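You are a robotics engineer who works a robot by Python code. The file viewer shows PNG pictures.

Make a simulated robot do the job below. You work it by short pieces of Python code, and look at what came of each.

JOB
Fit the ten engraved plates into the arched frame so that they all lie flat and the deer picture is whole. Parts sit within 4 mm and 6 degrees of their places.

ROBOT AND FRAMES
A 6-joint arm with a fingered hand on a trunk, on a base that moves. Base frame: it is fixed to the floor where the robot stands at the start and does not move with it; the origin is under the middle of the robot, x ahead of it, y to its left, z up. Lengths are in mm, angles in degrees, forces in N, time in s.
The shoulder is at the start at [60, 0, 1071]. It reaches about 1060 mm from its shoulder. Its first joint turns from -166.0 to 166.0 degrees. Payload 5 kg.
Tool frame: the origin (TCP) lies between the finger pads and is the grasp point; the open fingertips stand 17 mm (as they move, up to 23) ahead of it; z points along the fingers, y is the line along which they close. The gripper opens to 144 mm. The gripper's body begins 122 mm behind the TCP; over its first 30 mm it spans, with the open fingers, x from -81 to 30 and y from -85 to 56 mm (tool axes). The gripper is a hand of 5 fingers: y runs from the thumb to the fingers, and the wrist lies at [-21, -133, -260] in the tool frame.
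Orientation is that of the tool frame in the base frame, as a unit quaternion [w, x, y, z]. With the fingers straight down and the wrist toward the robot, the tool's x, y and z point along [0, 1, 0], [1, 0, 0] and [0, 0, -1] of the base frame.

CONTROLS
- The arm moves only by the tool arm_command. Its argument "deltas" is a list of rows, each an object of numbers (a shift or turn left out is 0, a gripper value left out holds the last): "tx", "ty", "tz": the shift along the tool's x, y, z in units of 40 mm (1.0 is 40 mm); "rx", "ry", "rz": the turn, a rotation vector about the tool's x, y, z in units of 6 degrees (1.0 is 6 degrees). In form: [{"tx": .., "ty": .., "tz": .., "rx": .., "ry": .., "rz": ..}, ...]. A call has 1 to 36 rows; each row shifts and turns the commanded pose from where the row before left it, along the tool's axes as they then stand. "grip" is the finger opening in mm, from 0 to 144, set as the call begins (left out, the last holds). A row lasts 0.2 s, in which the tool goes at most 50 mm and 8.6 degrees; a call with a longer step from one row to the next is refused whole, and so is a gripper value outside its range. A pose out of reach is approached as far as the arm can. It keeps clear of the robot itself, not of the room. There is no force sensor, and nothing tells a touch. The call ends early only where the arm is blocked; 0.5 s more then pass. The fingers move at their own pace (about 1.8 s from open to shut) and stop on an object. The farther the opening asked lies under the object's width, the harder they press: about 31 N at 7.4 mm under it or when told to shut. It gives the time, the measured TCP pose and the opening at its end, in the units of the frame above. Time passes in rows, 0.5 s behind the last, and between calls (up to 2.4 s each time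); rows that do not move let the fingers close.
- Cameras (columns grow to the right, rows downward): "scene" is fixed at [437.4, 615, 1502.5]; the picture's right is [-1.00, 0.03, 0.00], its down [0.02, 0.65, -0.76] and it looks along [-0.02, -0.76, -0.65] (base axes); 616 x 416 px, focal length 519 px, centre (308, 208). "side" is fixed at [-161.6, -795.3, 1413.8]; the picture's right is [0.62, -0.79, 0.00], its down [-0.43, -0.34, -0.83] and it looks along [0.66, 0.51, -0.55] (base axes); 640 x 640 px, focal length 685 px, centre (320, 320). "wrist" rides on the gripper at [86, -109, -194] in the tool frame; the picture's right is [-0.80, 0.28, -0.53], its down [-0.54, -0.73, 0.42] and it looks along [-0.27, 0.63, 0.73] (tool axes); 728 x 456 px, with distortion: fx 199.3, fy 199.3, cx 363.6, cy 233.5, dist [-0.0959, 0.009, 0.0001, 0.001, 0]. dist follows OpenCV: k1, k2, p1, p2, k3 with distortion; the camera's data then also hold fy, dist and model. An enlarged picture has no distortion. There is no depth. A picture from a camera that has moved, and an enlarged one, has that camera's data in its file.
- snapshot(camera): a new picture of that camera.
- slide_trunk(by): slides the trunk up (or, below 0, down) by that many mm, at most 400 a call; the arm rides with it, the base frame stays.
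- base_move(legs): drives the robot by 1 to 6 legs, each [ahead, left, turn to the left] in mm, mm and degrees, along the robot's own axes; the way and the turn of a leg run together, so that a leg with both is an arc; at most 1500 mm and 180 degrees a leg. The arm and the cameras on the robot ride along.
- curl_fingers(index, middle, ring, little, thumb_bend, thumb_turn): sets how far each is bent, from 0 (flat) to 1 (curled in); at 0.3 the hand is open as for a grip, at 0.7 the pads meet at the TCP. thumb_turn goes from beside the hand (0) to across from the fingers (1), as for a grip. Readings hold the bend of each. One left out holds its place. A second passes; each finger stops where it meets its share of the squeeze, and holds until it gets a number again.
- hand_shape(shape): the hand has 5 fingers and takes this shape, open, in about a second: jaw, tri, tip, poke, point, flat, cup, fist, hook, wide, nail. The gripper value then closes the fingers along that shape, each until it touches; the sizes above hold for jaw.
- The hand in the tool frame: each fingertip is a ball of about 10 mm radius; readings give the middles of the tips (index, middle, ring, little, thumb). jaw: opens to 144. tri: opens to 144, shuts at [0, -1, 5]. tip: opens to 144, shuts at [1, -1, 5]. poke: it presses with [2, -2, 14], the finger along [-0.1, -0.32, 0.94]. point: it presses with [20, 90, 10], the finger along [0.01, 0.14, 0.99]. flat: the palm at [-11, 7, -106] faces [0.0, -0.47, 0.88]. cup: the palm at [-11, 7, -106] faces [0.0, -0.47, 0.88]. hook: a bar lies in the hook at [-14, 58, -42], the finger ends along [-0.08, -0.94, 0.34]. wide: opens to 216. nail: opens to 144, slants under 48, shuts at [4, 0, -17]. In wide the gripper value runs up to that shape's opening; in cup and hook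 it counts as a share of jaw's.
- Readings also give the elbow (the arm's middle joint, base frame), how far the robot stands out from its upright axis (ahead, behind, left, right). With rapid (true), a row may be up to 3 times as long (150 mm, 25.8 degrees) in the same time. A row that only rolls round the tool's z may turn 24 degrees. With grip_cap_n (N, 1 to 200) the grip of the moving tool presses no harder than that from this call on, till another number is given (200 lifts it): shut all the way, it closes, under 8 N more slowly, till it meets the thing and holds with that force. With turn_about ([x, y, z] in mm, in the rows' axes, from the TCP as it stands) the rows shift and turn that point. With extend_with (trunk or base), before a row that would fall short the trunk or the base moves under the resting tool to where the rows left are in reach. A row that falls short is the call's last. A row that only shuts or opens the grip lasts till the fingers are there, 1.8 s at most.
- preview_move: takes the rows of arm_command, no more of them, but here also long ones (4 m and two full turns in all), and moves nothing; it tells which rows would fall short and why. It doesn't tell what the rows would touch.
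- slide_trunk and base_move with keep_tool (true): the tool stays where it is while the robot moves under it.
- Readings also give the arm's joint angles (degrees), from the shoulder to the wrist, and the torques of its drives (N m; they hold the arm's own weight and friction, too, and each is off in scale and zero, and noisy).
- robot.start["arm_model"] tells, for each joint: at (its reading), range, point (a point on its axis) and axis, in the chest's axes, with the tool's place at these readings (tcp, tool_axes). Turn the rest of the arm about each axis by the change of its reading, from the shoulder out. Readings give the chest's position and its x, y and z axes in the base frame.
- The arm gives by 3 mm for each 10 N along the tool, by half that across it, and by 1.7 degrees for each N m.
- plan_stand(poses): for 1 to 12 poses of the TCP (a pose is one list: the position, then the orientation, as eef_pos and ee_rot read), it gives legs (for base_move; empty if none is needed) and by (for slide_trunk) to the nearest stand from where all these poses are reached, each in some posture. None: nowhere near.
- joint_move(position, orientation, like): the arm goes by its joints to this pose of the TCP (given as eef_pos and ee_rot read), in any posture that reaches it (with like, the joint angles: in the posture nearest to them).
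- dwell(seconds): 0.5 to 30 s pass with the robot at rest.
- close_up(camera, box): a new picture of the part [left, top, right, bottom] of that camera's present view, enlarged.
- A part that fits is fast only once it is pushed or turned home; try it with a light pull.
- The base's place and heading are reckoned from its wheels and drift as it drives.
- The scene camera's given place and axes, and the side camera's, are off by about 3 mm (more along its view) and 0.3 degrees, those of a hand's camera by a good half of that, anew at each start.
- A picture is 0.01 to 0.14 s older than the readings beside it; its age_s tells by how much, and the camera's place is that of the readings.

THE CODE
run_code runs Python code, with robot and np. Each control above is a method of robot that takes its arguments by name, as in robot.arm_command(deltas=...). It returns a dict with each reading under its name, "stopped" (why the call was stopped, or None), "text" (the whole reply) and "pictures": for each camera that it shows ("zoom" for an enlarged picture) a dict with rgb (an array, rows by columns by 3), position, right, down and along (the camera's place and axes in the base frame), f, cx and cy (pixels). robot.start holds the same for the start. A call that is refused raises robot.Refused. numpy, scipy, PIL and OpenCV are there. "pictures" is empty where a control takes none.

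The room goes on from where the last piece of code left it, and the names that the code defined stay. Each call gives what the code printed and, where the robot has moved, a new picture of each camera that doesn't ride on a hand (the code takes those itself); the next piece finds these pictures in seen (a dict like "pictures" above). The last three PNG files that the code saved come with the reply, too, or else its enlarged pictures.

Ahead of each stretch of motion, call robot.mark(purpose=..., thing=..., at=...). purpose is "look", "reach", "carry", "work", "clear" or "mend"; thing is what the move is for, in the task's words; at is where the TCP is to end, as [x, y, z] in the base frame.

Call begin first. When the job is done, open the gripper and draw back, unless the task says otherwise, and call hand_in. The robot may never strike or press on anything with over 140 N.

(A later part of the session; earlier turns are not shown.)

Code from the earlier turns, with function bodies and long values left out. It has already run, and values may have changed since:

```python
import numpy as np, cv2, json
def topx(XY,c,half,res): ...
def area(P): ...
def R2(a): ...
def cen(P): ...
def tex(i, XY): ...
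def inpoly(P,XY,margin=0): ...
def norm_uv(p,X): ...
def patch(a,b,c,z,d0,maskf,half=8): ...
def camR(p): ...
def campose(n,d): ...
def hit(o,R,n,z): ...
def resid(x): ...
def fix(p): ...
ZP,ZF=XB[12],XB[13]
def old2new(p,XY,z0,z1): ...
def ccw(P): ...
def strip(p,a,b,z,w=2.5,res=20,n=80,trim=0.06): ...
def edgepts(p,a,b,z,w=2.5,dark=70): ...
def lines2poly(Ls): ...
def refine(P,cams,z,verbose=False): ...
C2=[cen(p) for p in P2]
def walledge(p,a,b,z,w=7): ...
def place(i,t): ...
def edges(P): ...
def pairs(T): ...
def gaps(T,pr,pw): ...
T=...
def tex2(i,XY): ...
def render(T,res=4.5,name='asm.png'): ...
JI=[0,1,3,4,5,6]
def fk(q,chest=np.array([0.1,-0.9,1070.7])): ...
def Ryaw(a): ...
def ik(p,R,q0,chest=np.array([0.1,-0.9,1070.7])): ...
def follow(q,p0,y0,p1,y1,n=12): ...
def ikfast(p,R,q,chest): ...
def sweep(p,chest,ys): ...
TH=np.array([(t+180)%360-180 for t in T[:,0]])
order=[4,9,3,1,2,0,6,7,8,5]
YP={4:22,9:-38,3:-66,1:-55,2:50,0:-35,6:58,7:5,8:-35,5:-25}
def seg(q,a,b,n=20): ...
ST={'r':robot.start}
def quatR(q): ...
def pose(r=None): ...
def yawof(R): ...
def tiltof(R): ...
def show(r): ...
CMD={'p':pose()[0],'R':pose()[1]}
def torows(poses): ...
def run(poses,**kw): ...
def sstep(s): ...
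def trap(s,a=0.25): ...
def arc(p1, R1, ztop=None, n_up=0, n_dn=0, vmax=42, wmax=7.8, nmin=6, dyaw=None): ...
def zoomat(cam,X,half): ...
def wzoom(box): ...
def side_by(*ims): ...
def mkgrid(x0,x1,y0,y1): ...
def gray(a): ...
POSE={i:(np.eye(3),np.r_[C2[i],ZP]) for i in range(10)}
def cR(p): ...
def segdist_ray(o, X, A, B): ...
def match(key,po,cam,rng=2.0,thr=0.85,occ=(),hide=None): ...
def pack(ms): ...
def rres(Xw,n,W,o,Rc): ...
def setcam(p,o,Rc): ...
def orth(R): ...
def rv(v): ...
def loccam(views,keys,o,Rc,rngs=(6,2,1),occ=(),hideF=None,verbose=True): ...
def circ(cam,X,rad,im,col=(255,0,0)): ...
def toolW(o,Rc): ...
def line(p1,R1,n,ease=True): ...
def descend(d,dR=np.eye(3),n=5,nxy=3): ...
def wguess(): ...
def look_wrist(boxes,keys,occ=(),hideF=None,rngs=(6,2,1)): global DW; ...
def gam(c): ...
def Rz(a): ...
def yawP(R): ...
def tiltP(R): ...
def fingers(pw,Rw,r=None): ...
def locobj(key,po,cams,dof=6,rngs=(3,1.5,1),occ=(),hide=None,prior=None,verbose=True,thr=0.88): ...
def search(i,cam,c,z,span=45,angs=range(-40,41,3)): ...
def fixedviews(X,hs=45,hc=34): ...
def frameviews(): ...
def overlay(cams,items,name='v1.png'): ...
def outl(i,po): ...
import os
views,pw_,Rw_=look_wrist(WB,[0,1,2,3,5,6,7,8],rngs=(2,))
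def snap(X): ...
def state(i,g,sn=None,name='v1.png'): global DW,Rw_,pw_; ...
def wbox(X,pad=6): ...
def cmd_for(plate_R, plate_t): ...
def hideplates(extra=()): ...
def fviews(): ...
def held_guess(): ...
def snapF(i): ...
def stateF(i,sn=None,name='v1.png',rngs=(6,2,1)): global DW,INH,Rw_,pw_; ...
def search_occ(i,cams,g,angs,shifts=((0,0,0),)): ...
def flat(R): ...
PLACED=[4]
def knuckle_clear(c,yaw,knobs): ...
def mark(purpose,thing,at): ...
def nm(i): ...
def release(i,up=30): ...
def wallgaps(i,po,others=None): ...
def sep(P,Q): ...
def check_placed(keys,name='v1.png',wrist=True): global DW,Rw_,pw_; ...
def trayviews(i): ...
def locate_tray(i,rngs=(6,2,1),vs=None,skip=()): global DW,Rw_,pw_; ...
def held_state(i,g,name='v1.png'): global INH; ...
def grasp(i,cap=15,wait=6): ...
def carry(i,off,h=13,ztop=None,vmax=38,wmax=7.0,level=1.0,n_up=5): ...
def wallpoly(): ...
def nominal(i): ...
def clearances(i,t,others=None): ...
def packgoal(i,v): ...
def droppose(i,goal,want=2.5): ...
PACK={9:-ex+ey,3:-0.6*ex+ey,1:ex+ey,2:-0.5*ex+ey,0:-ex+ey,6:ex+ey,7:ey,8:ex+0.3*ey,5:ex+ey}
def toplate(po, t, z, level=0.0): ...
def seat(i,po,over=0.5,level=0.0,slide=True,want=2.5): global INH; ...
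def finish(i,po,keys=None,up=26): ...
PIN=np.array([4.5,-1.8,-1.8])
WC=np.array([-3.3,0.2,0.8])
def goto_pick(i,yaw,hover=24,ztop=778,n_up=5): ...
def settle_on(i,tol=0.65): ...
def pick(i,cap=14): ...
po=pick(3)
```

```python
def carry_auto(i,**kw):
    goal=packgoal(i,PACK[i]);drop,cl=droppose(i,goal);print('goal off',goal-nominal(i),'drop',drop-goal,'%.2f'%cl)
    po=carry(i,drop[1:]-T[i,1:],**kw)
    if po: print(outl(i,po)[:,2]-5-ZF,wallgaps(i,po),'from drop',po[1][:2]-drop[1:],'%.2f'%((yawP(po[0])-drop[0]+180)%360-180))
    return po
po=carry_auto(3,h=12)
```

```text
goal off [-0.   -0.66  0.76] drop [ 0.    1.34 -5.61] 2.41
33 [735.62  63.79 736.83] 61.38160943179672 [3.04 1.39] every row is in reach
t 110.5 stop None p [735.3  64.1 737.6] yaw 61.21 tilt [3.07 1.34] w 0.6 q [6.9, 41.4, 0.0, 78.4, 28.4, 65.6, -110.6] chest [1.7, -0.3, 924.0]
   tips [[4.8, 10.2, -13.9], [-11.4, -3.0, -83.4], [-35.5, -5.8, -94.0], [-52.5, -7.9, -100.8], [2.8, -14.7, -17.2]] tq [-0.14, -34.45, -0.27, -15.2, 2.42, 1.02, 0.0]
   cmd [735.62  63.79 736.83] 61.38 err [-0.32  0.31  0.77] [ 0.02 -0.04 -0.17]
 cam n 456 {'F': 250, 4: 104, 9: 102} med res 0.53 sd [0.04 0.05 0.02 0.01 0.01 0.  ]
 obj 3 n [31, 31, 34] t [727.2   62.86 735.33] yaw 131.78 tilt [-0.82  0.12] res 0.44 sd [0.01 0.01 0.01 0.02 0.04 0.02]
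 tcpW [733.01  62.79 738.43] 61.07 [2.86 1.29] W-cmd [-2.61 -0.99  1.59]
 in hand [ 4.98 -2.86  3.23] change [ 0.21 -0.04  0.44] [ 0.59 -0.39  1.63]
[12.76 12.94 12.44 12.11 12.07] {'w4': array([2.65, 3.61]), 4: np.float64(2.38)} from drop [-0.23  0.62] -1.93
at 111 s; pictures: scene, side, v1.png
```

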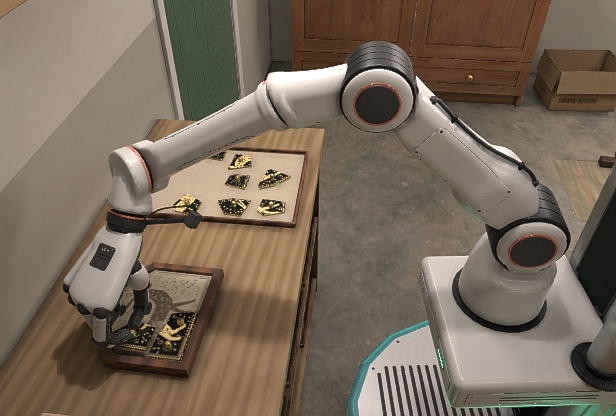

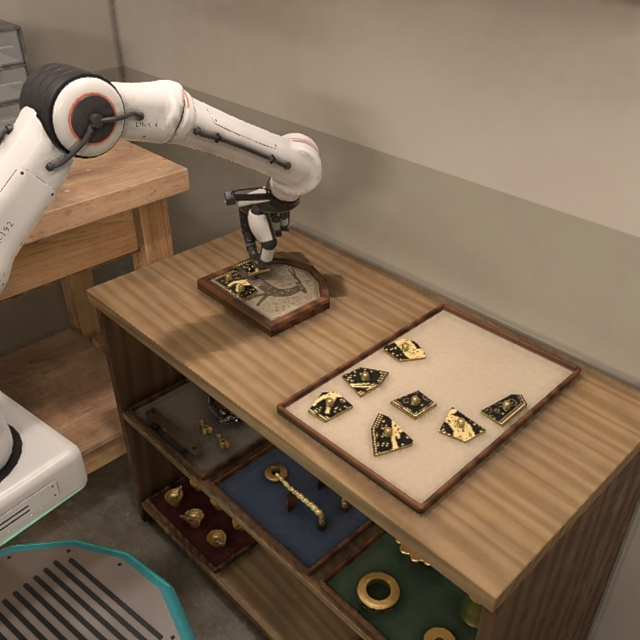

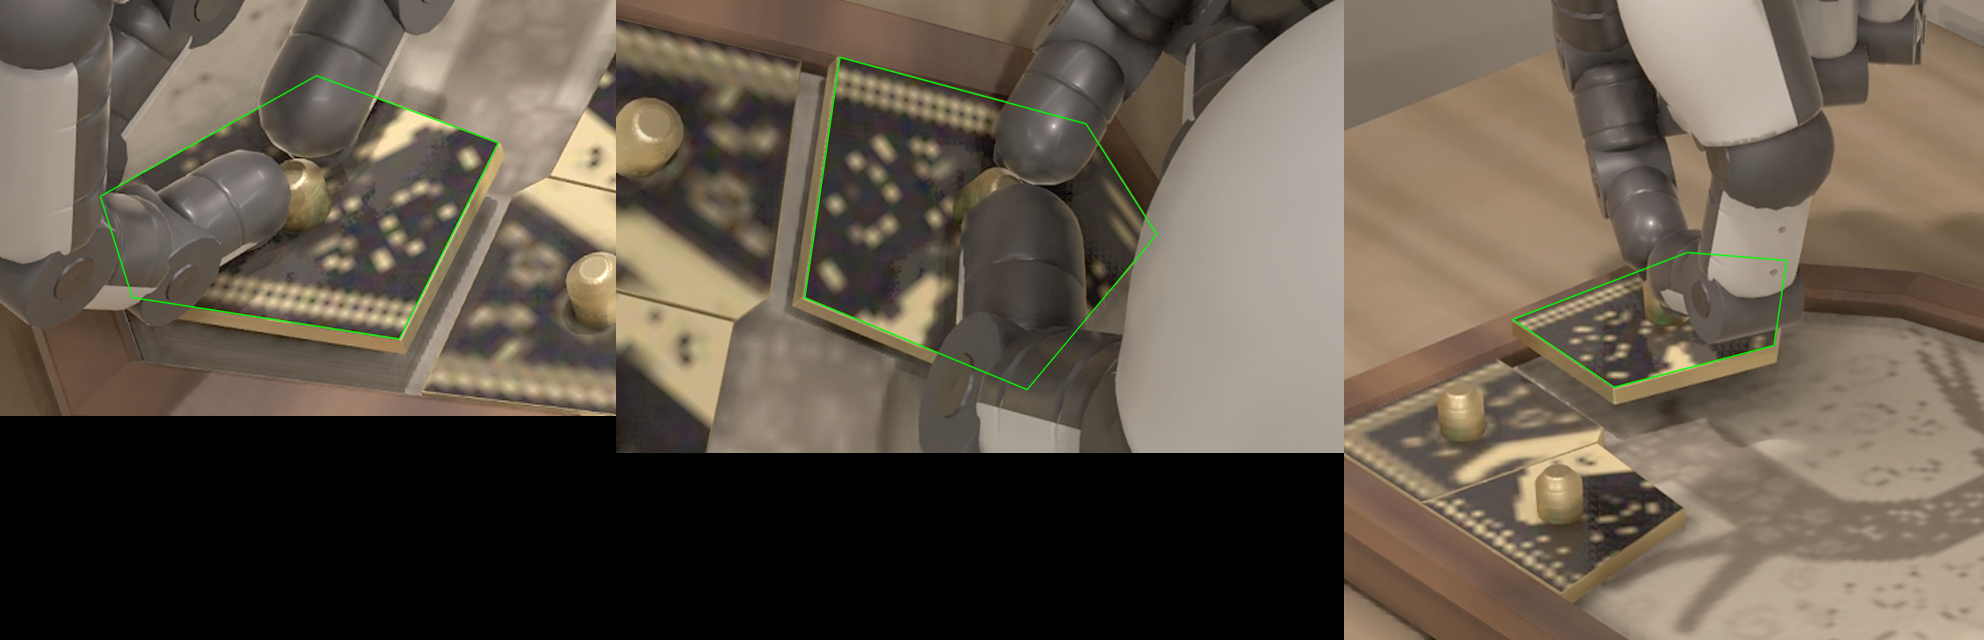

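```python
po,goal=seat(3,po,over=0.5)
```

```text
goal off [-0.   -0.66  0.76] drop off [ 0.    1.34 -5.61] clear 2.41
t 112.3 stop None p [733.7  70.  727. ] yaw 63.11 tilt [2.82 1.45] w 0.5 q [6.4, 42.7, 0.0, 77.9, 28.4, 65.9, -112.4] chest [1.6, -0.3, 923.9]
   tips [[4.8, 10.2, -13.9], [-11.4, -3.0, -83.4], [-35.5, -5.8, -94.0], [-52.5, -7.9, -100.8], [2.8, -14.7, -17.2]] tq [-1.31, -33.09, -1.08, -13.16, 2.35, 1.18, 0.0]
   cmd [734.39  69.46 724.17] 63.31 err [-0.69  0.54  2.83] [-0.18 -0.03 -0.21]
 cam n 462 {'F': 255, 4: 100, 9: 107} med res 0.62 sd [0.04 0.05 0.02 0.01 0.01 0.  ]
 obj 3 n [32, 32, 35] t [725.81  67.83 722.9 ] yaw 133.77 tilt [ 0.   -0.01] res 0.57 sd [0.01 0.01 0.02 0.02 0.04 0.03]
 tcpW [731.65  67.87 725.99] 62.92 [2.71 1.38] W-cmd [-2.74 -1.59  1.82]
 in hand [ 5.05 -2.78  3.22] change [ 0.07  0.07 -0.01] [-0.87  0.34 -0.17]
 off goal [-0.27 -0.01] 0.05 z [0.03 0.04 0.05 0.05 0.03] {'w4': array([1.56, 1.56]), 'w5': array([0.5 , 0.56]), 4: np.float64(0.71)}
at 112 s; pictures: scene, side, v1.png
```

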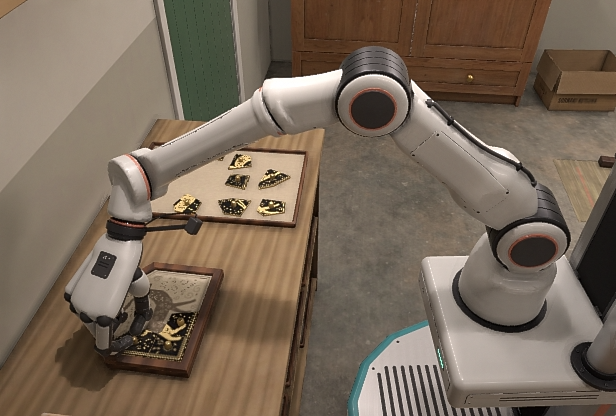

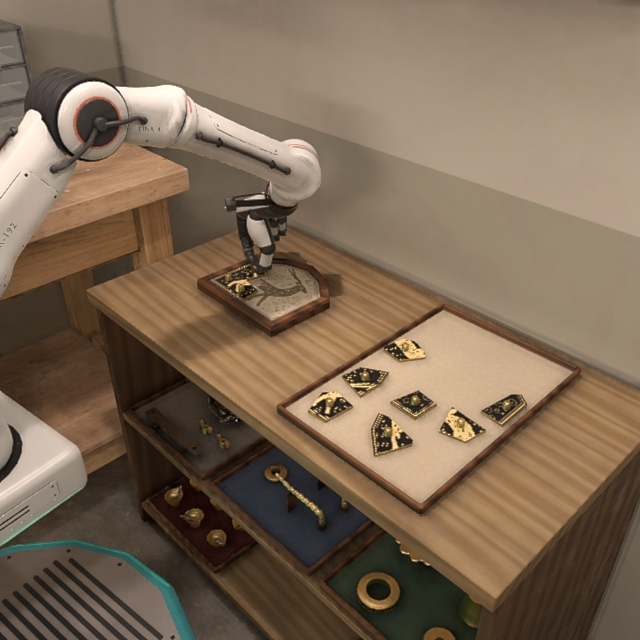

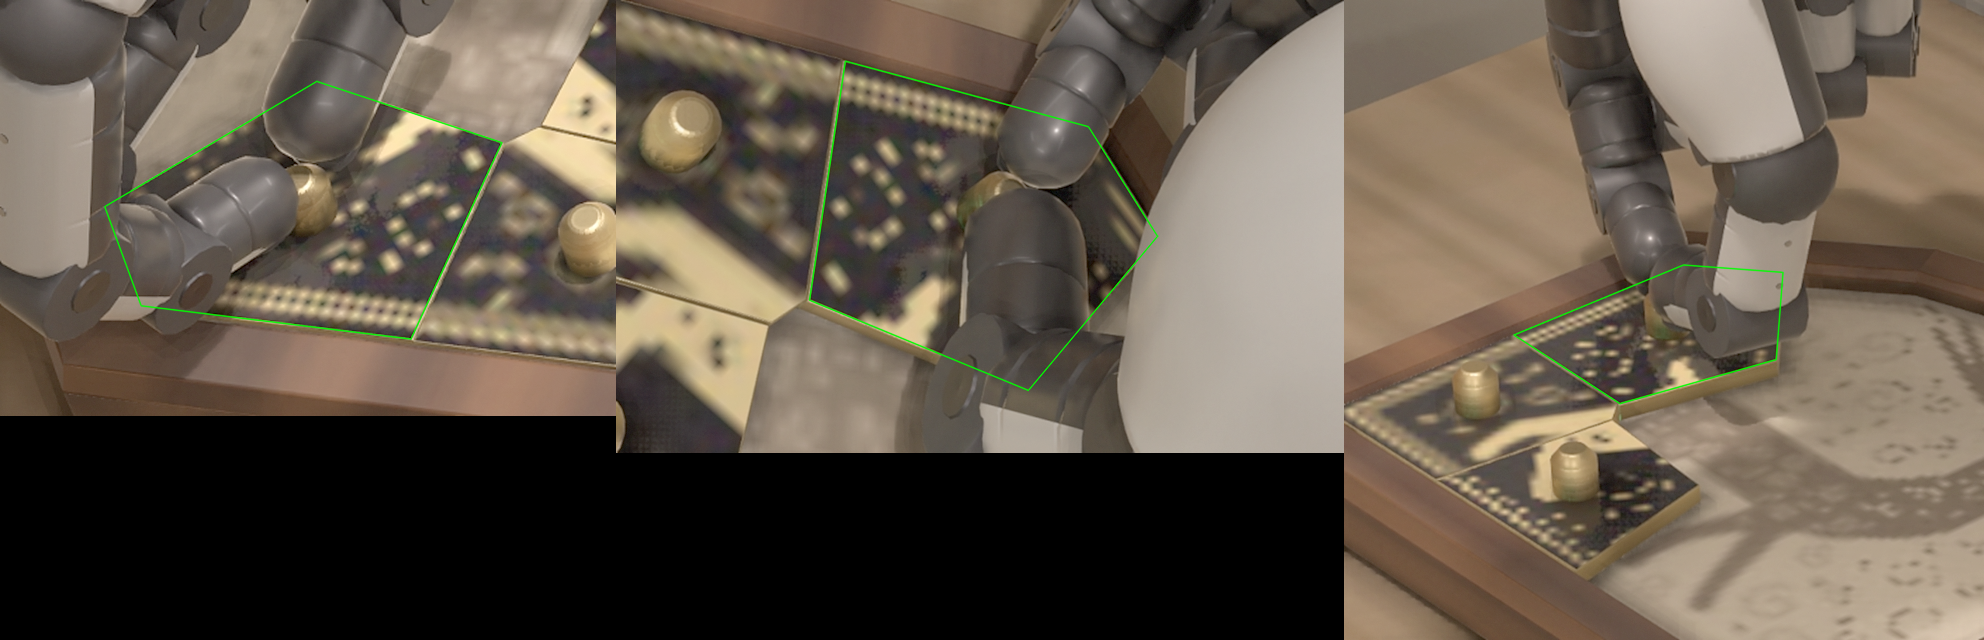

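```python
finish(3,po)
os.replace('v1.png','v3.png')
ok=goto_pick(1,-58)
```

```text
t 115.1 stop None p [733.   70.4 751.2] yaw 63.00 tilt [2.82 1.44] w 22.5 q [6.4, 40.7, 0.0, 77.6, 26.7, 67.8, -111.0] chest [1.6, -0.3, 924.0]
   tips [[4.0, 21.0, -15.8], [-11.7, -6.2, -66.4], [-35.9, -10.1, -78.9], [-51.9, -12.6, -87.2], [3.3, -22.6, -18.4]] tq [0.13, -33.57, -0.32, -14.1, 2.4, 1.0, -0.03]
   cmd [734.39  69.46 750.17] 63.31 err [-1.39  0.94  1.03] [-0.18 -0.03 -0.32]
 obj F n [172, 83] t [ -0.01  -0.05 717.86] yaw 0.00 tilt [-0.  0.] res 0.47 sd [0.   0.   0.01]
 obj 4 n [57, 61] t [664.24  79.14 722.88] yaw -119.52 tilt [0.02 0.  ] res 0.43 sd [0.01 0.01 0.   0.01 0.01 0.01]
    off nominal [-0.42  0.87] 0.05 corner z [0.01 0.02 0.03 0.04 0.02]
 obj 9 n [42, 48] t [649.54  29.92 722.88] yaw 56.33 tilt [ 0.02 -0.  ] res 0.47 sd [0.01 0.01 0.01 0.02 0.02 0.02]
    off nominal [-0.42  1.11] 0.11 corner z [0.02 0.01 0.01 0.02]
 obj 3 n [56, 56] t [725.85  67.84 722.9 ] yaw 133.76 tilt [ 0.   -0.01] res 0.50 sd [0.01 0.01 0.   0.01 0.01 0.02]
    off nominal [-0.87  0.76] 0.04 corner z [0.03 0.04 0.05 0.05 0.04]
    gaps 4 {'w5': array([0.34, 0.35]), 'w6': array([0.57, 0.6 ]), 9: np.float64(1.0), 3: np.float64(0.82)}
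    gaps 9 {'w6': array([0.55, 0.58]), 4: np.float64(1.0)}
    gaps 3 {'w4': array([1.5 , 1.51]), 'w5': array([0.49, 0.53]), 4: np.float64(0.82)}
28 every row is in reach
t 121.2 stop None p [ 581.2 -315.2  731.9] yaw -57.95 tilt [ 0.03 -0.11] w 22.4 q [26.2, 19.4, 0.0, 113.6, -60.6, 26.9, 70.9] chest [0.2, 0.1, 923.3]
   tips [[4.0, 21.0, -15.8], [-11.7, -6.2, -66.4], [-35.9, -10.1, -78.9], [-51.9, -12.6, -87.2], [3.3, -22.6, -18.4]] tq [0.66, -25.48, -0.32, -13.74, -1.05, -0.67, 0.03]
   cmd [ 581.58 -315.38  733.29] -58.00 err [-0.38  0.18 -1.39] [ 0.03 -0.11  0.05]
 obj 1 n [57, 36] t [ 581.11 -311.25  711.89] yaw 0.00 tilt [-0.  0.] res 0.56 sd [0.01 0.01 0.01]
  moved by [-0.03  0.02  0.  ]
 cam n 143 {0: 31, 1: 29, 2: 60, 8: 23} med res 0.40 sd [0.04 0.01 0.01 0.   0.01 0.  ]
 tcpW [ 578.64 -315.53  732.69] -58.16 [0.01 0.13] W-cmd [-2.94 -0.15 -0.6 ]
  foot in tool [ 4.39 -2.3  20.79]
at 121 s; pictures: scene, side, v3.png, v1.png
```

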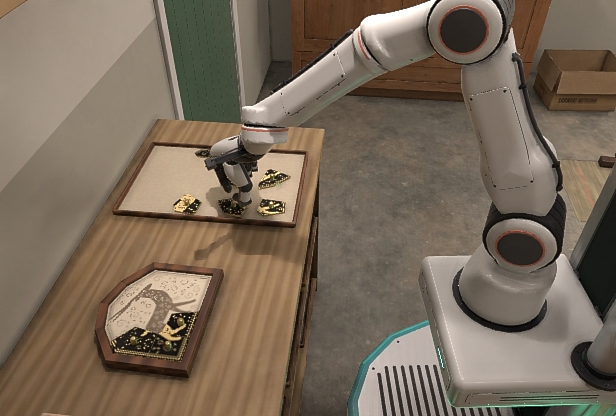

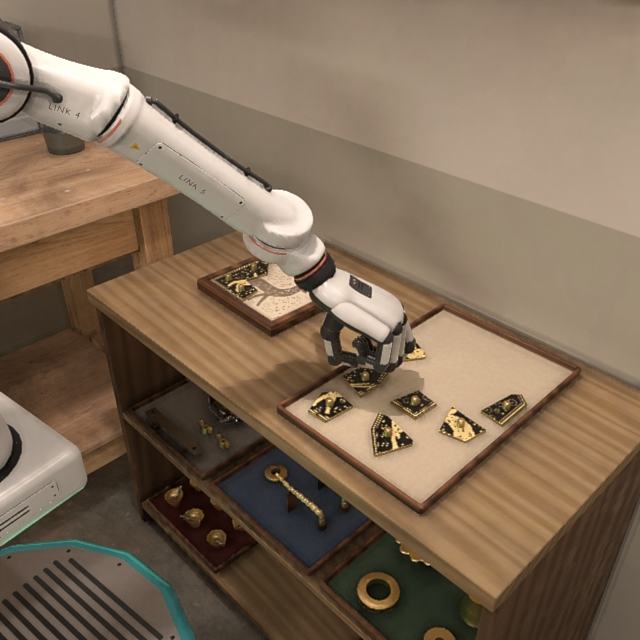

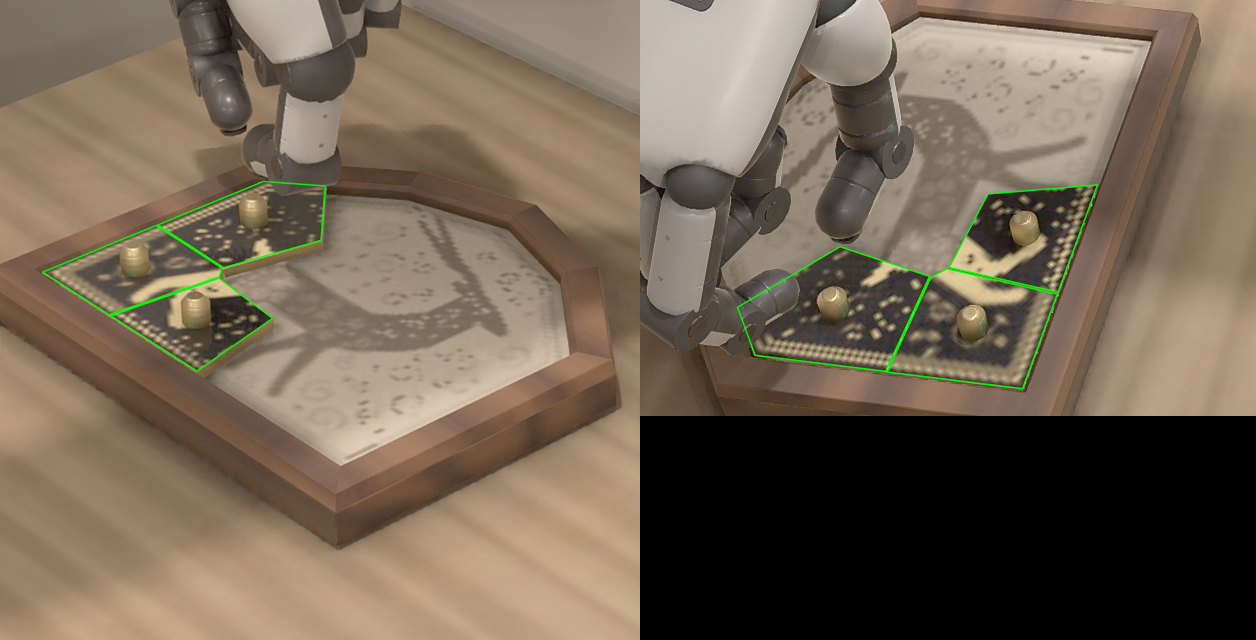

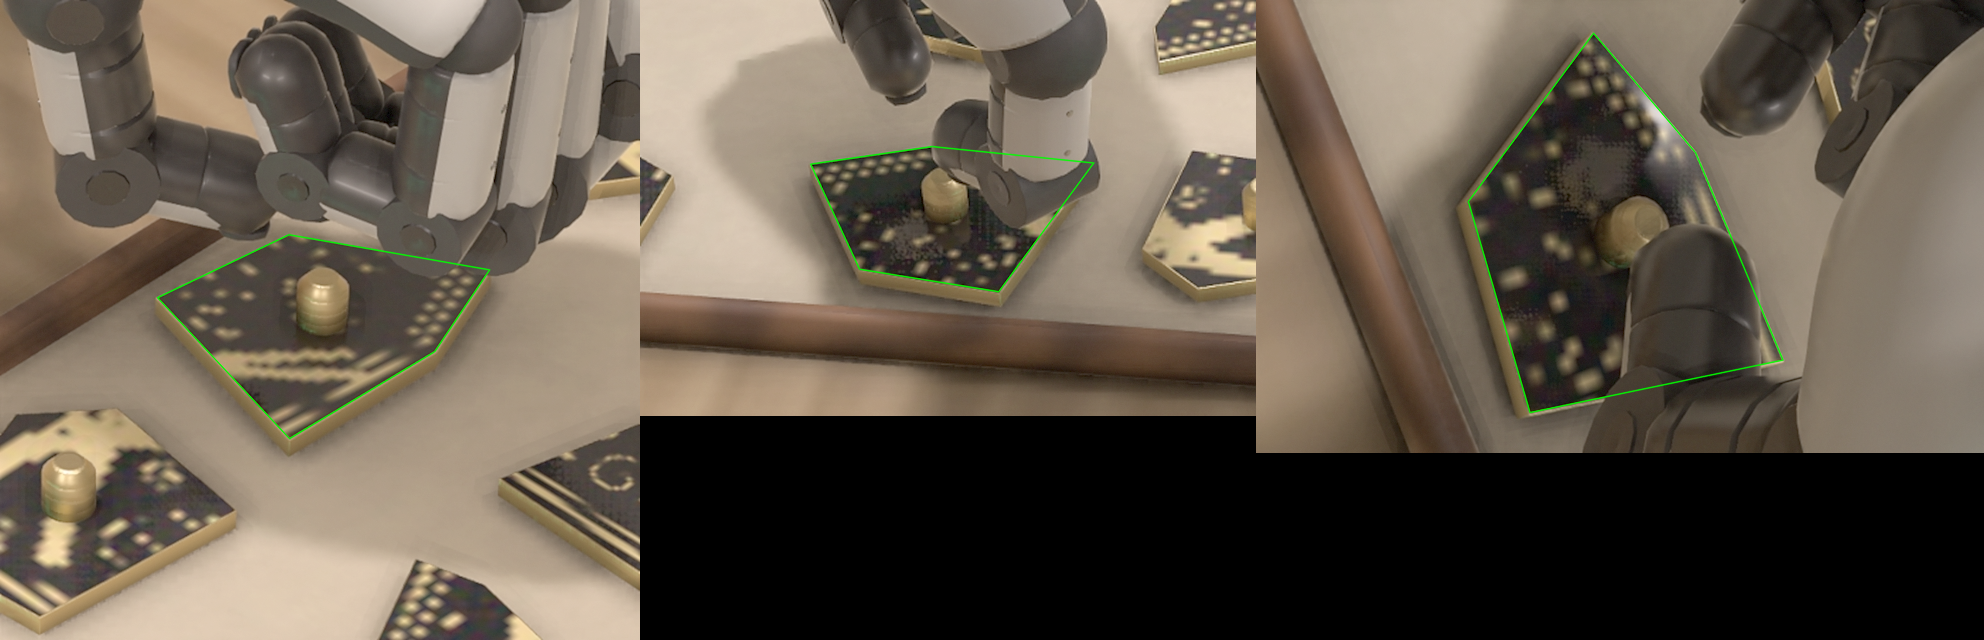

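```python
YP.update({1:-58,2:45,0:-5,6:55,7:22,8:-15,5:-42})
def simpath(q,path,ch):
    Q=[q]
    for p,R in path:
        q,e=ikfast(p,R,q,ch);Q.append(q)
        if e>1: return None
    return np.array(Q)
qn=np.array(ST['r']['joint angles'])[JI];saved=dict(CMD)
for dz in (0,-70,-110):
    ch=np.array(ST['r']['chest position'])+[0,0,dz];CMD.update(saved);q=ikfast(CMD['p'],CMD['R'],qn,ch)[0];print('dz',dz)
    for i in order[3:]:
        for nm_,p,y in (('pick',np.r_[C2[i],735],YP[i]),('put',np.r_[T[i,1:],737],YP[i]+TH[i])):
            path=arc(p,Ryaw(y),ztop=765,n_up=5,n_dn=8,vmax=38,wmax=7.5,dyaw=y-yawof(CMD['R']));Q=simpath(q,path,ch)
            if Q is None: print('  ',i,nm_,'OUT');CMD['p'],CMD['R']=path[-1];q=ikfast(*path[-1],[10,50,60,-60,100,90] if y<-60 else [35,55,50,15,85,-125],ch)[0];continue
            print('  ',i,nm_,len(path),'min j5 %.0f elbow %.0f j6 %.0f..%.0f max step %.0f'%(Q[:,4].min(),Q[:,2].min(),Q[:,5].min(),Q[:,5].max(),abs(np.diff(Q,axis=0)).max()))
            q=Q[-1];CMD['p'],CMD['R']=path[-1]
CMD.update(saved)
```

```text
dz 0
   1 pick 14 min j5 27 elbow 112 j6 62..70 max step 2
   1 put 28 min j5 17 elbow 77 j6 -100..70 max step 20
   2 pick 21 min j5 56 elbow 59 j6 -121..-98 max step 4
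   2 put 37 min j5 20 elbow 59 j6 -121..96 max step 29
   0 pick 28 min j5 13 elbow 59 j6 -99..96 max step 51
   0 put 20 min j5 13 elbow 118 j6 -99..38 max step 21
   6 pick 23 min j5 13 elbow 74 j6 -151..38 max step 33
   6 put 36 min j5 16 elbow 57 j6 -151..85 max step 36
   7 pick 30 min j5 20 elbow 57 j6 -115..85 max step 33
   7 put 26 min j5 18 elbow 63 j6 -115..87 max step 36
   8 pick 26 min j5 24 elbow 62 j6 -65..87 max step 20
   8 put 24 min j5 16 elbow 62 j6 -65..27 max step 12
   5 pick 21 min j5 15 elbow 104 j6 2..27 max step 3
   5 put 21 min j5 15 elbow 104 j6 2..79 max step 10
dz -70
   1 pick 14 min j5 34 elbow 109 j6 47..53 max step 2
   1 put 28 min j5 27 elbow 74 j6 -95..53 max step 14
   2 pick 21 min j5 63 elbow 54 j6 -119..-94 max step 4
   2 put 37 min j5 30 elbow 54 j6 -119..86 max step 22
   0 pick 28 min j5 25 elbow 54 j6 -86..86 max step 31
   0 put 20 min j5 23 elbow 114 j6 -86..20 max step 13
   6 pick 23 min j5 23 elbow 70 j6 -150..20 max step 25
   6 put 36 min j5 27 elbow 52 j6 -150..77 max step 25
   7 pick 30 min j5 30 elbow 52 j6 -113..77 max step 25
   7 put 26 min j5 28 elbow 58 j6 -113..79 max step 26
   8 pick 26 min j5 33 elbow 58 j6 -62..79 max step 16
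   8 put 24 min j5 25 elbow 58 j6 -62..15 max step 9
   5 pick 21 min j5 25 elbow 101 j6 -2..15 max step 3
   5 put 21 min j5 25 elbow 101 j6 -2..63 max step 8
dz -110
   1 pick 14 min j5 39 elbow 106 j6 41..46 max step 2
   1 put 28 min j5 33 elbow 70 j6 -93..46 max step 12
   2 pick 21 min j5 68 elbow 49 j6 -118..-92 max step 4
   2 put 37 min j5 36 elbow 49 j6 -118..80 max step 19
   0 pick 28 min j5 32 elbow 50 j6 -81..80 max step 27
   0 put 20 min j5 29 elbow 111 j6 -81..14 max step 12
   6 pick 23 min j5 29 elbow 66 j6 -150..14 max step 22
   6 put 36 min j5 33 elbow 47 j6 -150..71 max step 22
   7 pick 30 min j5 36 elbow 48 j6 -111..71 max step 22
   7 put 26 min j5 34 elbow 54 j6 -111..74 max step 23
   8 pick 26 min j5 39 elbow 54 j6 -60..74 max step 15
   8 put 24 min j5 31 elbow 54 j6 -60..11 max step 8
   5 pick 21 min j5 31 elbow 98 j6 -5..11 max step 3
   5 put 21 min j5 31 elbow 98 j6 -4..56 max step 7
at 121 s; pictures: none, as the robot has not moved
```

```python
r=show(robot.slide_trunk(by=-90,keep_tool=True))
locate_tray(1)
f=Rw_.T@(POSE[1][1]-pw_);print(f)
def pick(i,cap=14):
    e=settle_on(i)
    run([(CMD['p'],CMD['R'])]*8,grip=0,grip_cap_n=cap)
    po=held_state(i,POSE[i])
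    mark('carry',nm(i),np.r_[T[i,1:]+[2.6,1.5],724])
    p0=CMD['p'].copy();R0=CMD['R'].copy()
    r=run([(p0+[0,0,z],R0) for z in (1.5,3.5,6.5,11,16,21,25,27)])
    return held_state(i,(po[0],po[1]+[0,0,23]),'v2.png')
if abs(f[0]-4.5)<5 and abs(tiltof(Rw_)).max()<0.8: po=pick(1)
```

```text
t 123.2 stop None p [ 582.  -314.4  733.7] yaw -57.95 tilt [ 0.03 -0.11] w 22.4 q [26.1, 11.6, 0.0, 109.4, -46.7, 36.9, 49.7] chest [1.4, -1.4, 833.0]
   tips [[4.0, 21.0, -15.8], [-11.7, -6.2, -66.4], [-35.9, -10.1, -78.9], [-51.9, -12.6, -87.2], [3.3, -22.6, -18.4]] tq [0.08, -22.76, -0.66, -15.59, -1.01, -1.27, 0.04]
 cam n 147 {0: 32, 1: 32, 2: 60, 8: 23} med res 0.27 sd [0.03 0.01 0.01 0.   0.01 0.  ]
 tcpW [ 578.86 -315.45  733.74] -58.17 [-0.03  0.11] W-cmd [-2.71 -0.06  0.44]
[ 4.17 -2.36 21.83]
t 124.6 stop None p [ 580.7 -312.9  709.8] yaw -57.95 tilt [ 0.03 -0.11] w 22.4 q [26.1, 13.2, 0.0, 110.8, -49.1, 34.0, 54.3] chest [1.4, -1.5, 832.9]
   tips [[4.0, 21.0, -15.8], [-11.7, -6.2, -66.4], [-35.9, -10.1, -78.9], [-51.9, -12.6, -87.2], [3.3, -22.6, -18.4]] tq [0.27, -23.5, -0.41, -14.84, -0.94, -1.04, -0.03]
   cmd [ 580.95 -315.09  709.66] -58.00 err [-0.25  2.19  0.14] [ 0.03 -0.11  0.05]
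 cam n 147 {0: 28, 1: 30, 2: 59, 6: 7, 8: 23} med res 0.45 sd [0.03 0.01 0.01 0.   0.   0.  ]
 tcpW [ 578.61 -315.32  710.56] -58.16 [-0.03  0.09] W-cmd [-2.34 -0.23  0.9 ]
  foot in tool [ 4.27 -2.14 -1.34]
t 127.2 stop None p [ 582.  -314.4  711.1] yaw -57.95 tilt [ 0.03 -0.11] w 4.1 q [26.2, 13.2, 0.0, 110.8, -49.1, 34.1, 54.1] chest [1.4, -1.4, 833.0]
   tips [[5.1, 10.1, -16.3], [-11.9, -5.7, -73.0], [-36.0, -10.1, -84.1], [-51.5, -11.3, -93.0], [3.1, -16.4, -18.4]] tq [-0.19, -22.25, -0.49, -13.27, -0.96, -0.76, -0.08]
   cmd [ 580.95 -315.09  709.66] -58.00 err [1.05 0.69 1.44] [ 0.03 -0.11  0.05]
 cam n 119 {0: 29, 2: 59, 6: 8, 8: 23} med res 0.54 sd [0.03 0.01 0.02 0.   0.01 0.  ]
 tcpW [ 578.7  -315.29  711.33] -58.18 [-0.07  0.14] W-cmd [-2.25 -0.2   1.67]
 obj 1 n [20, 23, 24] t [ 580.7  -310.42  711.86] yaw 0.12 tilt [-0.01 -0.01] res 0.53 sd [0.01 0.02 0.01 0.03 0.04 0.03]
  in hand [ 4.27 -3.08 -0.53] yaw rel 58.30
t 129.3 stop None p [ 580.3 -312.7  738.6] yaw -57.95 tilt [ 0.03 -0.11] w 0.7 q [26.1, 11.1, 0.0, 109.3, -46.3, 37.4, 49.1] chest [1.5, -1.5, 832.9]
   tips [[5.3, 11.2, -14.1], [-12.5, -2.9, -83.3], [-35.3, -5.7, -93.6], [-52.8, -8.2, -100.4], [3.0, -14.1, -18.1]] tq [-0.55, -23.91, -0.56, -16.19, -1.04, -1.28, -0.08]
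   cmd [ 580.95 -315.09  736.66] -58.00 err [-0.65  2.39  1.94] [ 0.03 -0.11  0.05]
 cam n 128 {0: 37, 2: 60, 5: 8, 8: 23} med res 0.47 sd [0.05 0.01 0.02 0.   0.01 0.  ]
 tcpW [ 578.43 -314.62  737.84] -58.19 [-0.04  0.13] W-cmd [-2.52  0.47  1.18]
 obj 1 n [23, 23, 28] t [ 581.52 -309.92  734.87] yaw 6.87 tilt [3.73 2.84] res 0.81 sd [0.01 0.02 0.01 0.03 0.04 0.03]
  in hand [ 5.11 -2.36  2.96] yaw rel 65.06
at 129 s; pictures: scene, side, v1.png, v2.png
```

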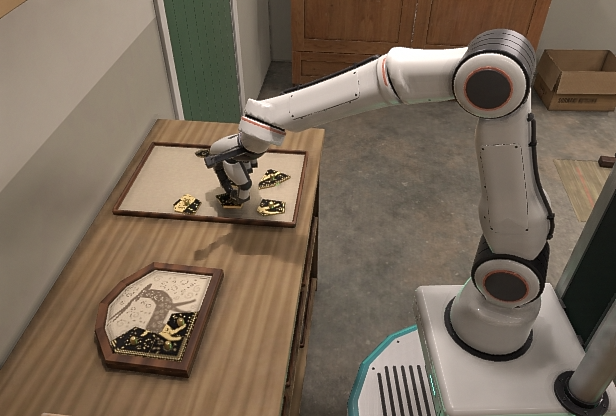

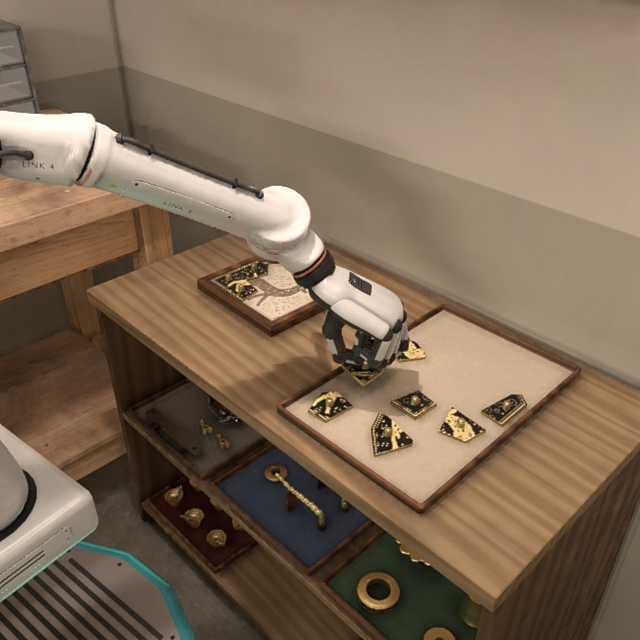

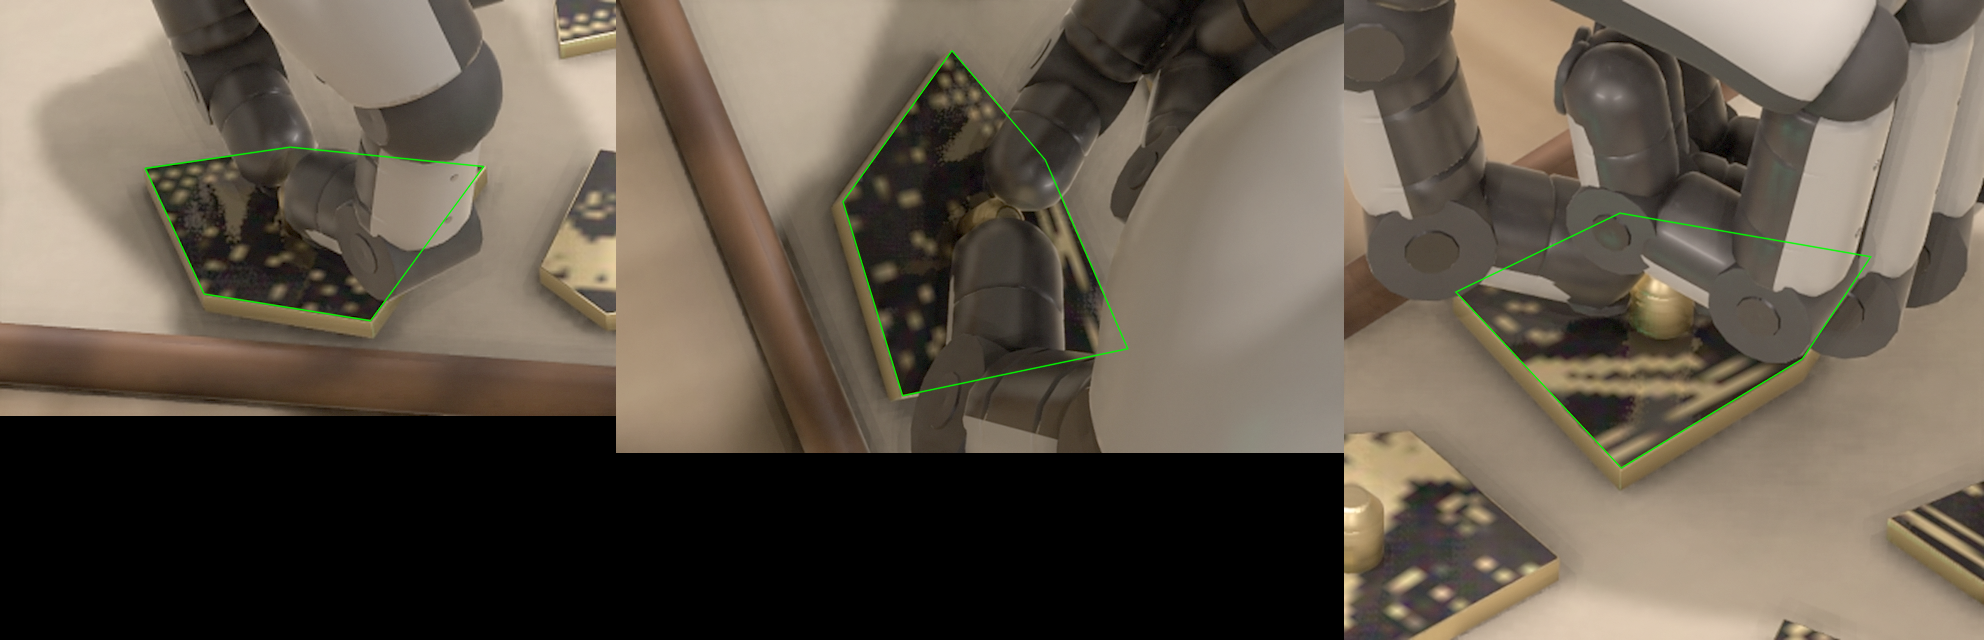

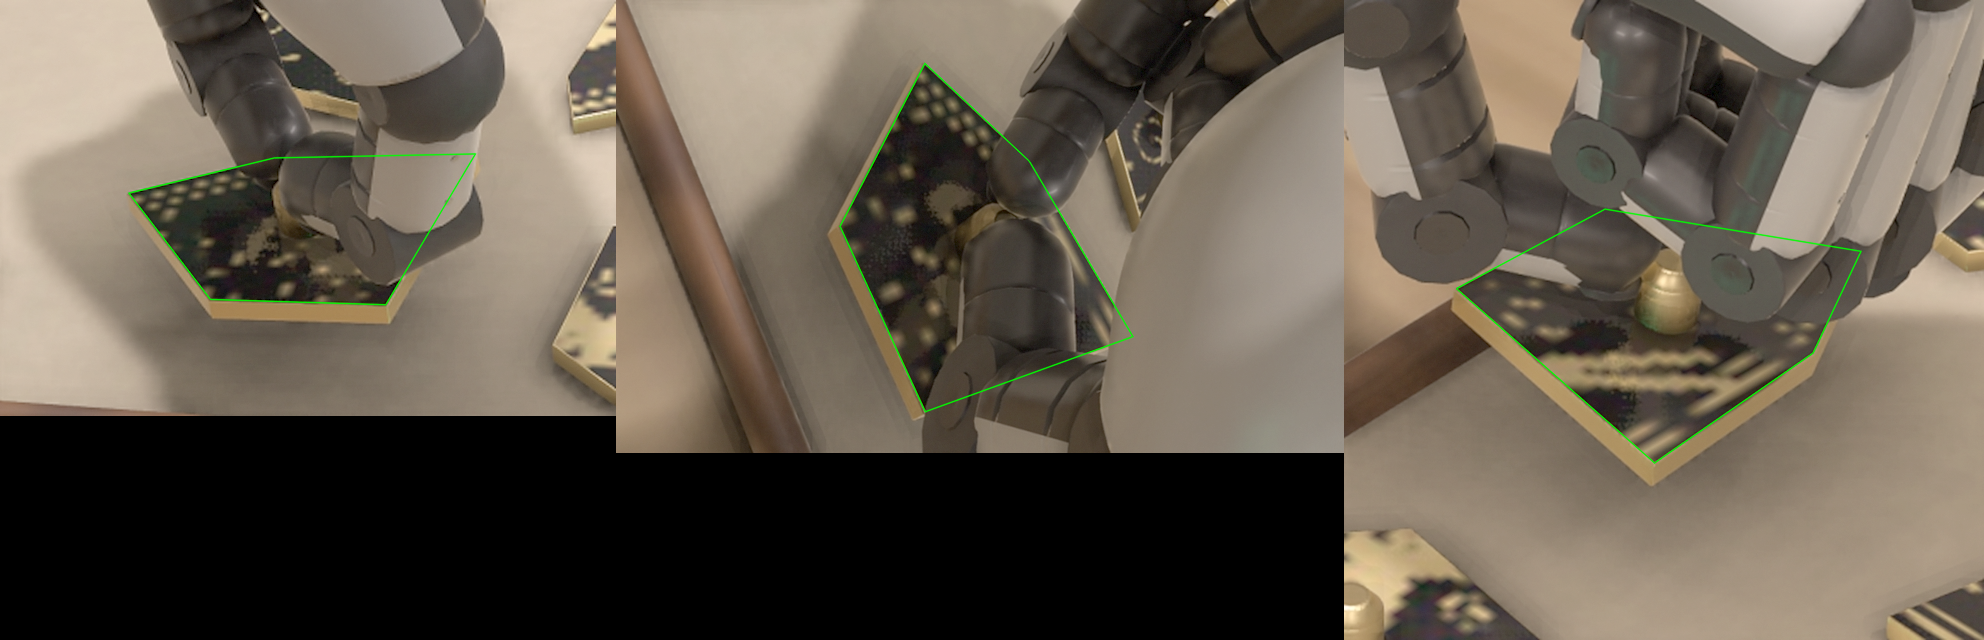

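```python
po=carry_auto(1,h=12)
```

```text
goal off [0.05 0.1  1.31] drop [ 0.   -1.66 -3.95] 2.50
28 [768.93  15.71 737.27] 42.880485919330994 [ 3.49 -3.13] every row is in reach
t 135.3 stop None p [770.1  17.3 737.5] yaw 42.90 tilt [ 3.71 -3.24] w 0.8 q [9.9, 33.2, 0.0, 79.4, 29.8, 57.4, -92.8] chest [2.1, 0.2, 832.3]
   tips [[4.2, 10.0, -14.6], [-11.8, -3.0, -84.2], [-35.3, -5.7, -93.6], [-52.8, -8.2, -100.4], [3.4, -15.6, -16.8]] tq [-0.59, -33.07, 0.15, -15.68, 2.47, 0.31, 0.0]
   cmd [768.93  15.71 737.27] 42.88 err [1.17 1.59 0.23] [ 0.22 -0.11  0.03]
 cam n 483 {'F': 160, 4: 92, 9: 91, 3: 140} med res 0.57 sd [0.03 0.03 0.02 0.01 0.01 0.  ]
 obj 1 n [32, 7, 19] t [761.72  17.01 733.89] yaw 99.64 tilt [0.99 0.21] res 1.61 sd [0.02 0.02 0.01 0.08 0.05 0.07]
 tcpW [767.46  14.67 736.88] 42.63 [ 3.65 -3.1 ] W-cmd [-1.47 -1.05 -0.4 ]
 in hand [ 5.58 -2.87  2.82] change [ 0.47 -0.51 -0.14] [-0.39 -0.03  8.03]
[11.42 10.75 10.32 11.12 11.71] {'w3': array([1.28]), 'w4': array([-1.33,  3.44]), 3: np.float64(1.6)} from drop [0.43 0.46] -8.10
at 135 s; pictures: scene, side, v1.png
```

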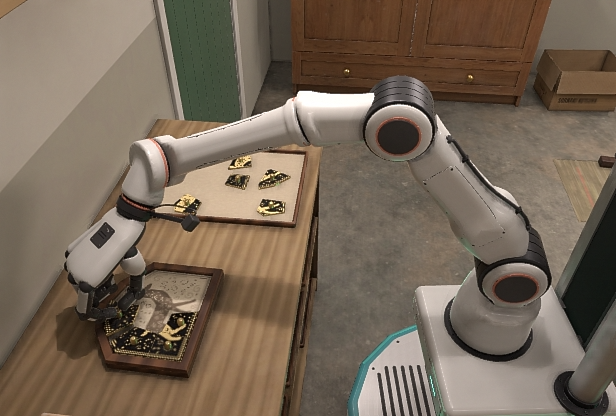

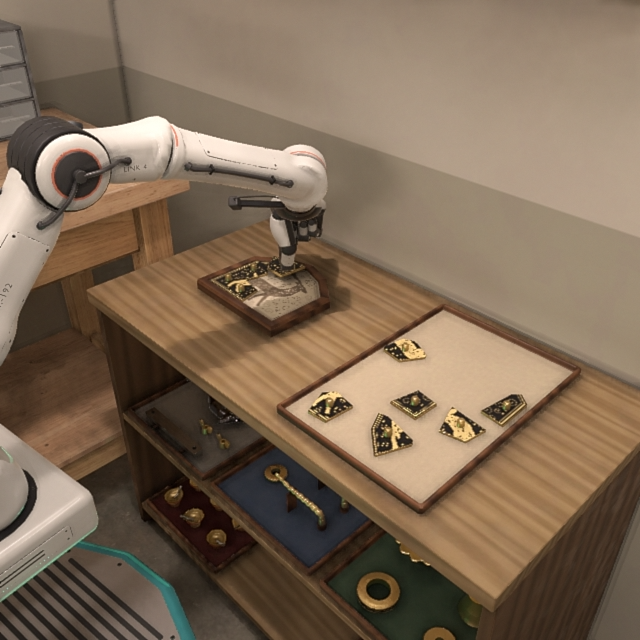

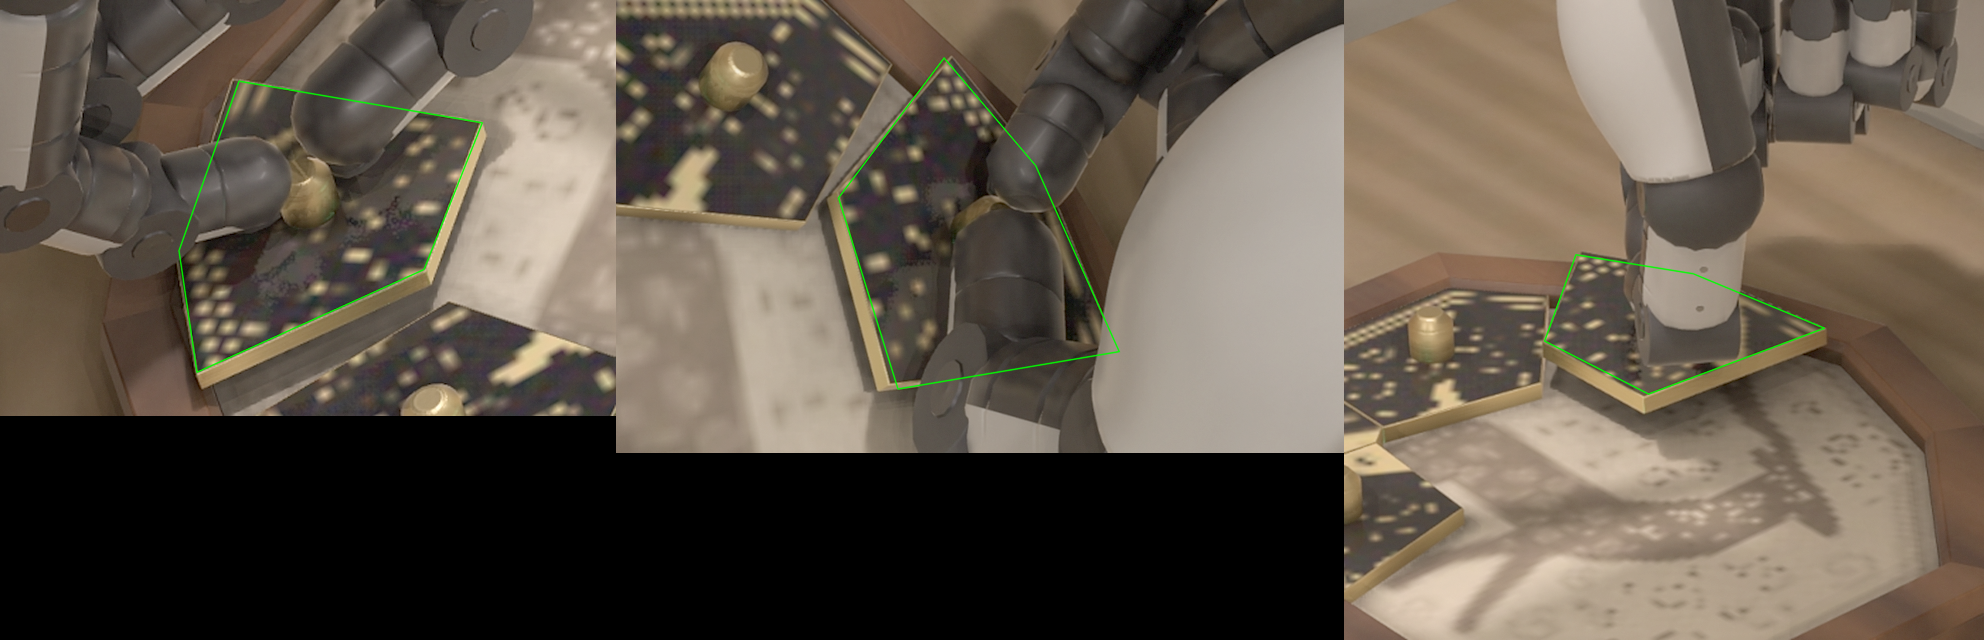

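```python
show(robot.dwell(seconds=0.6))
po=stateF(1,rngs=(3,1))
```

```text
t 135.9 stop None p [769.9  17.4 737.6] yaw 42.90 tilt [ 3.71 -3.24] w 0.9 q [9.9, 33.2, 0.0, 79.4, 29.8, 57.4, -92.8] chest [2.0, 0.2, 832.3]
   tips [[4.2, 10.0, -14.6], [-11.8, -3.0, -84.2], [-35.3, -5.7, -93.6], [-52.8, -8.2, -100.4], [4.6, -15.5, -16.6]] tq [-0.67, -33.29, -0.6, -16.08, 2.31, 0.29, 0.05]
 cam n 481 {'F': 158, 4: 92, 9: 91, 3: 140} med res 0.47 sd [0.03 0.03 0.02 0.01 0.01 0.  ]
 obj 1 n [33, 26, 27] t [761.73  17.63 733.9 ] yaw 93.50 tilt [ 1.36 -1.8 ] res 0.50 sd [0.01 0.01 0.01 0.02 0.02 0.02]
 tcpW [767.31  14.78 736.99] 42.65 [ 3.64 -3.08] W-cmd [-1.62 -0.93 -0.28]
 in hand [ 5.84 -2.41  2.96] change [0.26 0.45 0.15] [-1.78 -1.46  6.08]
at 136 s; pictures: scene, side, v1.png
```

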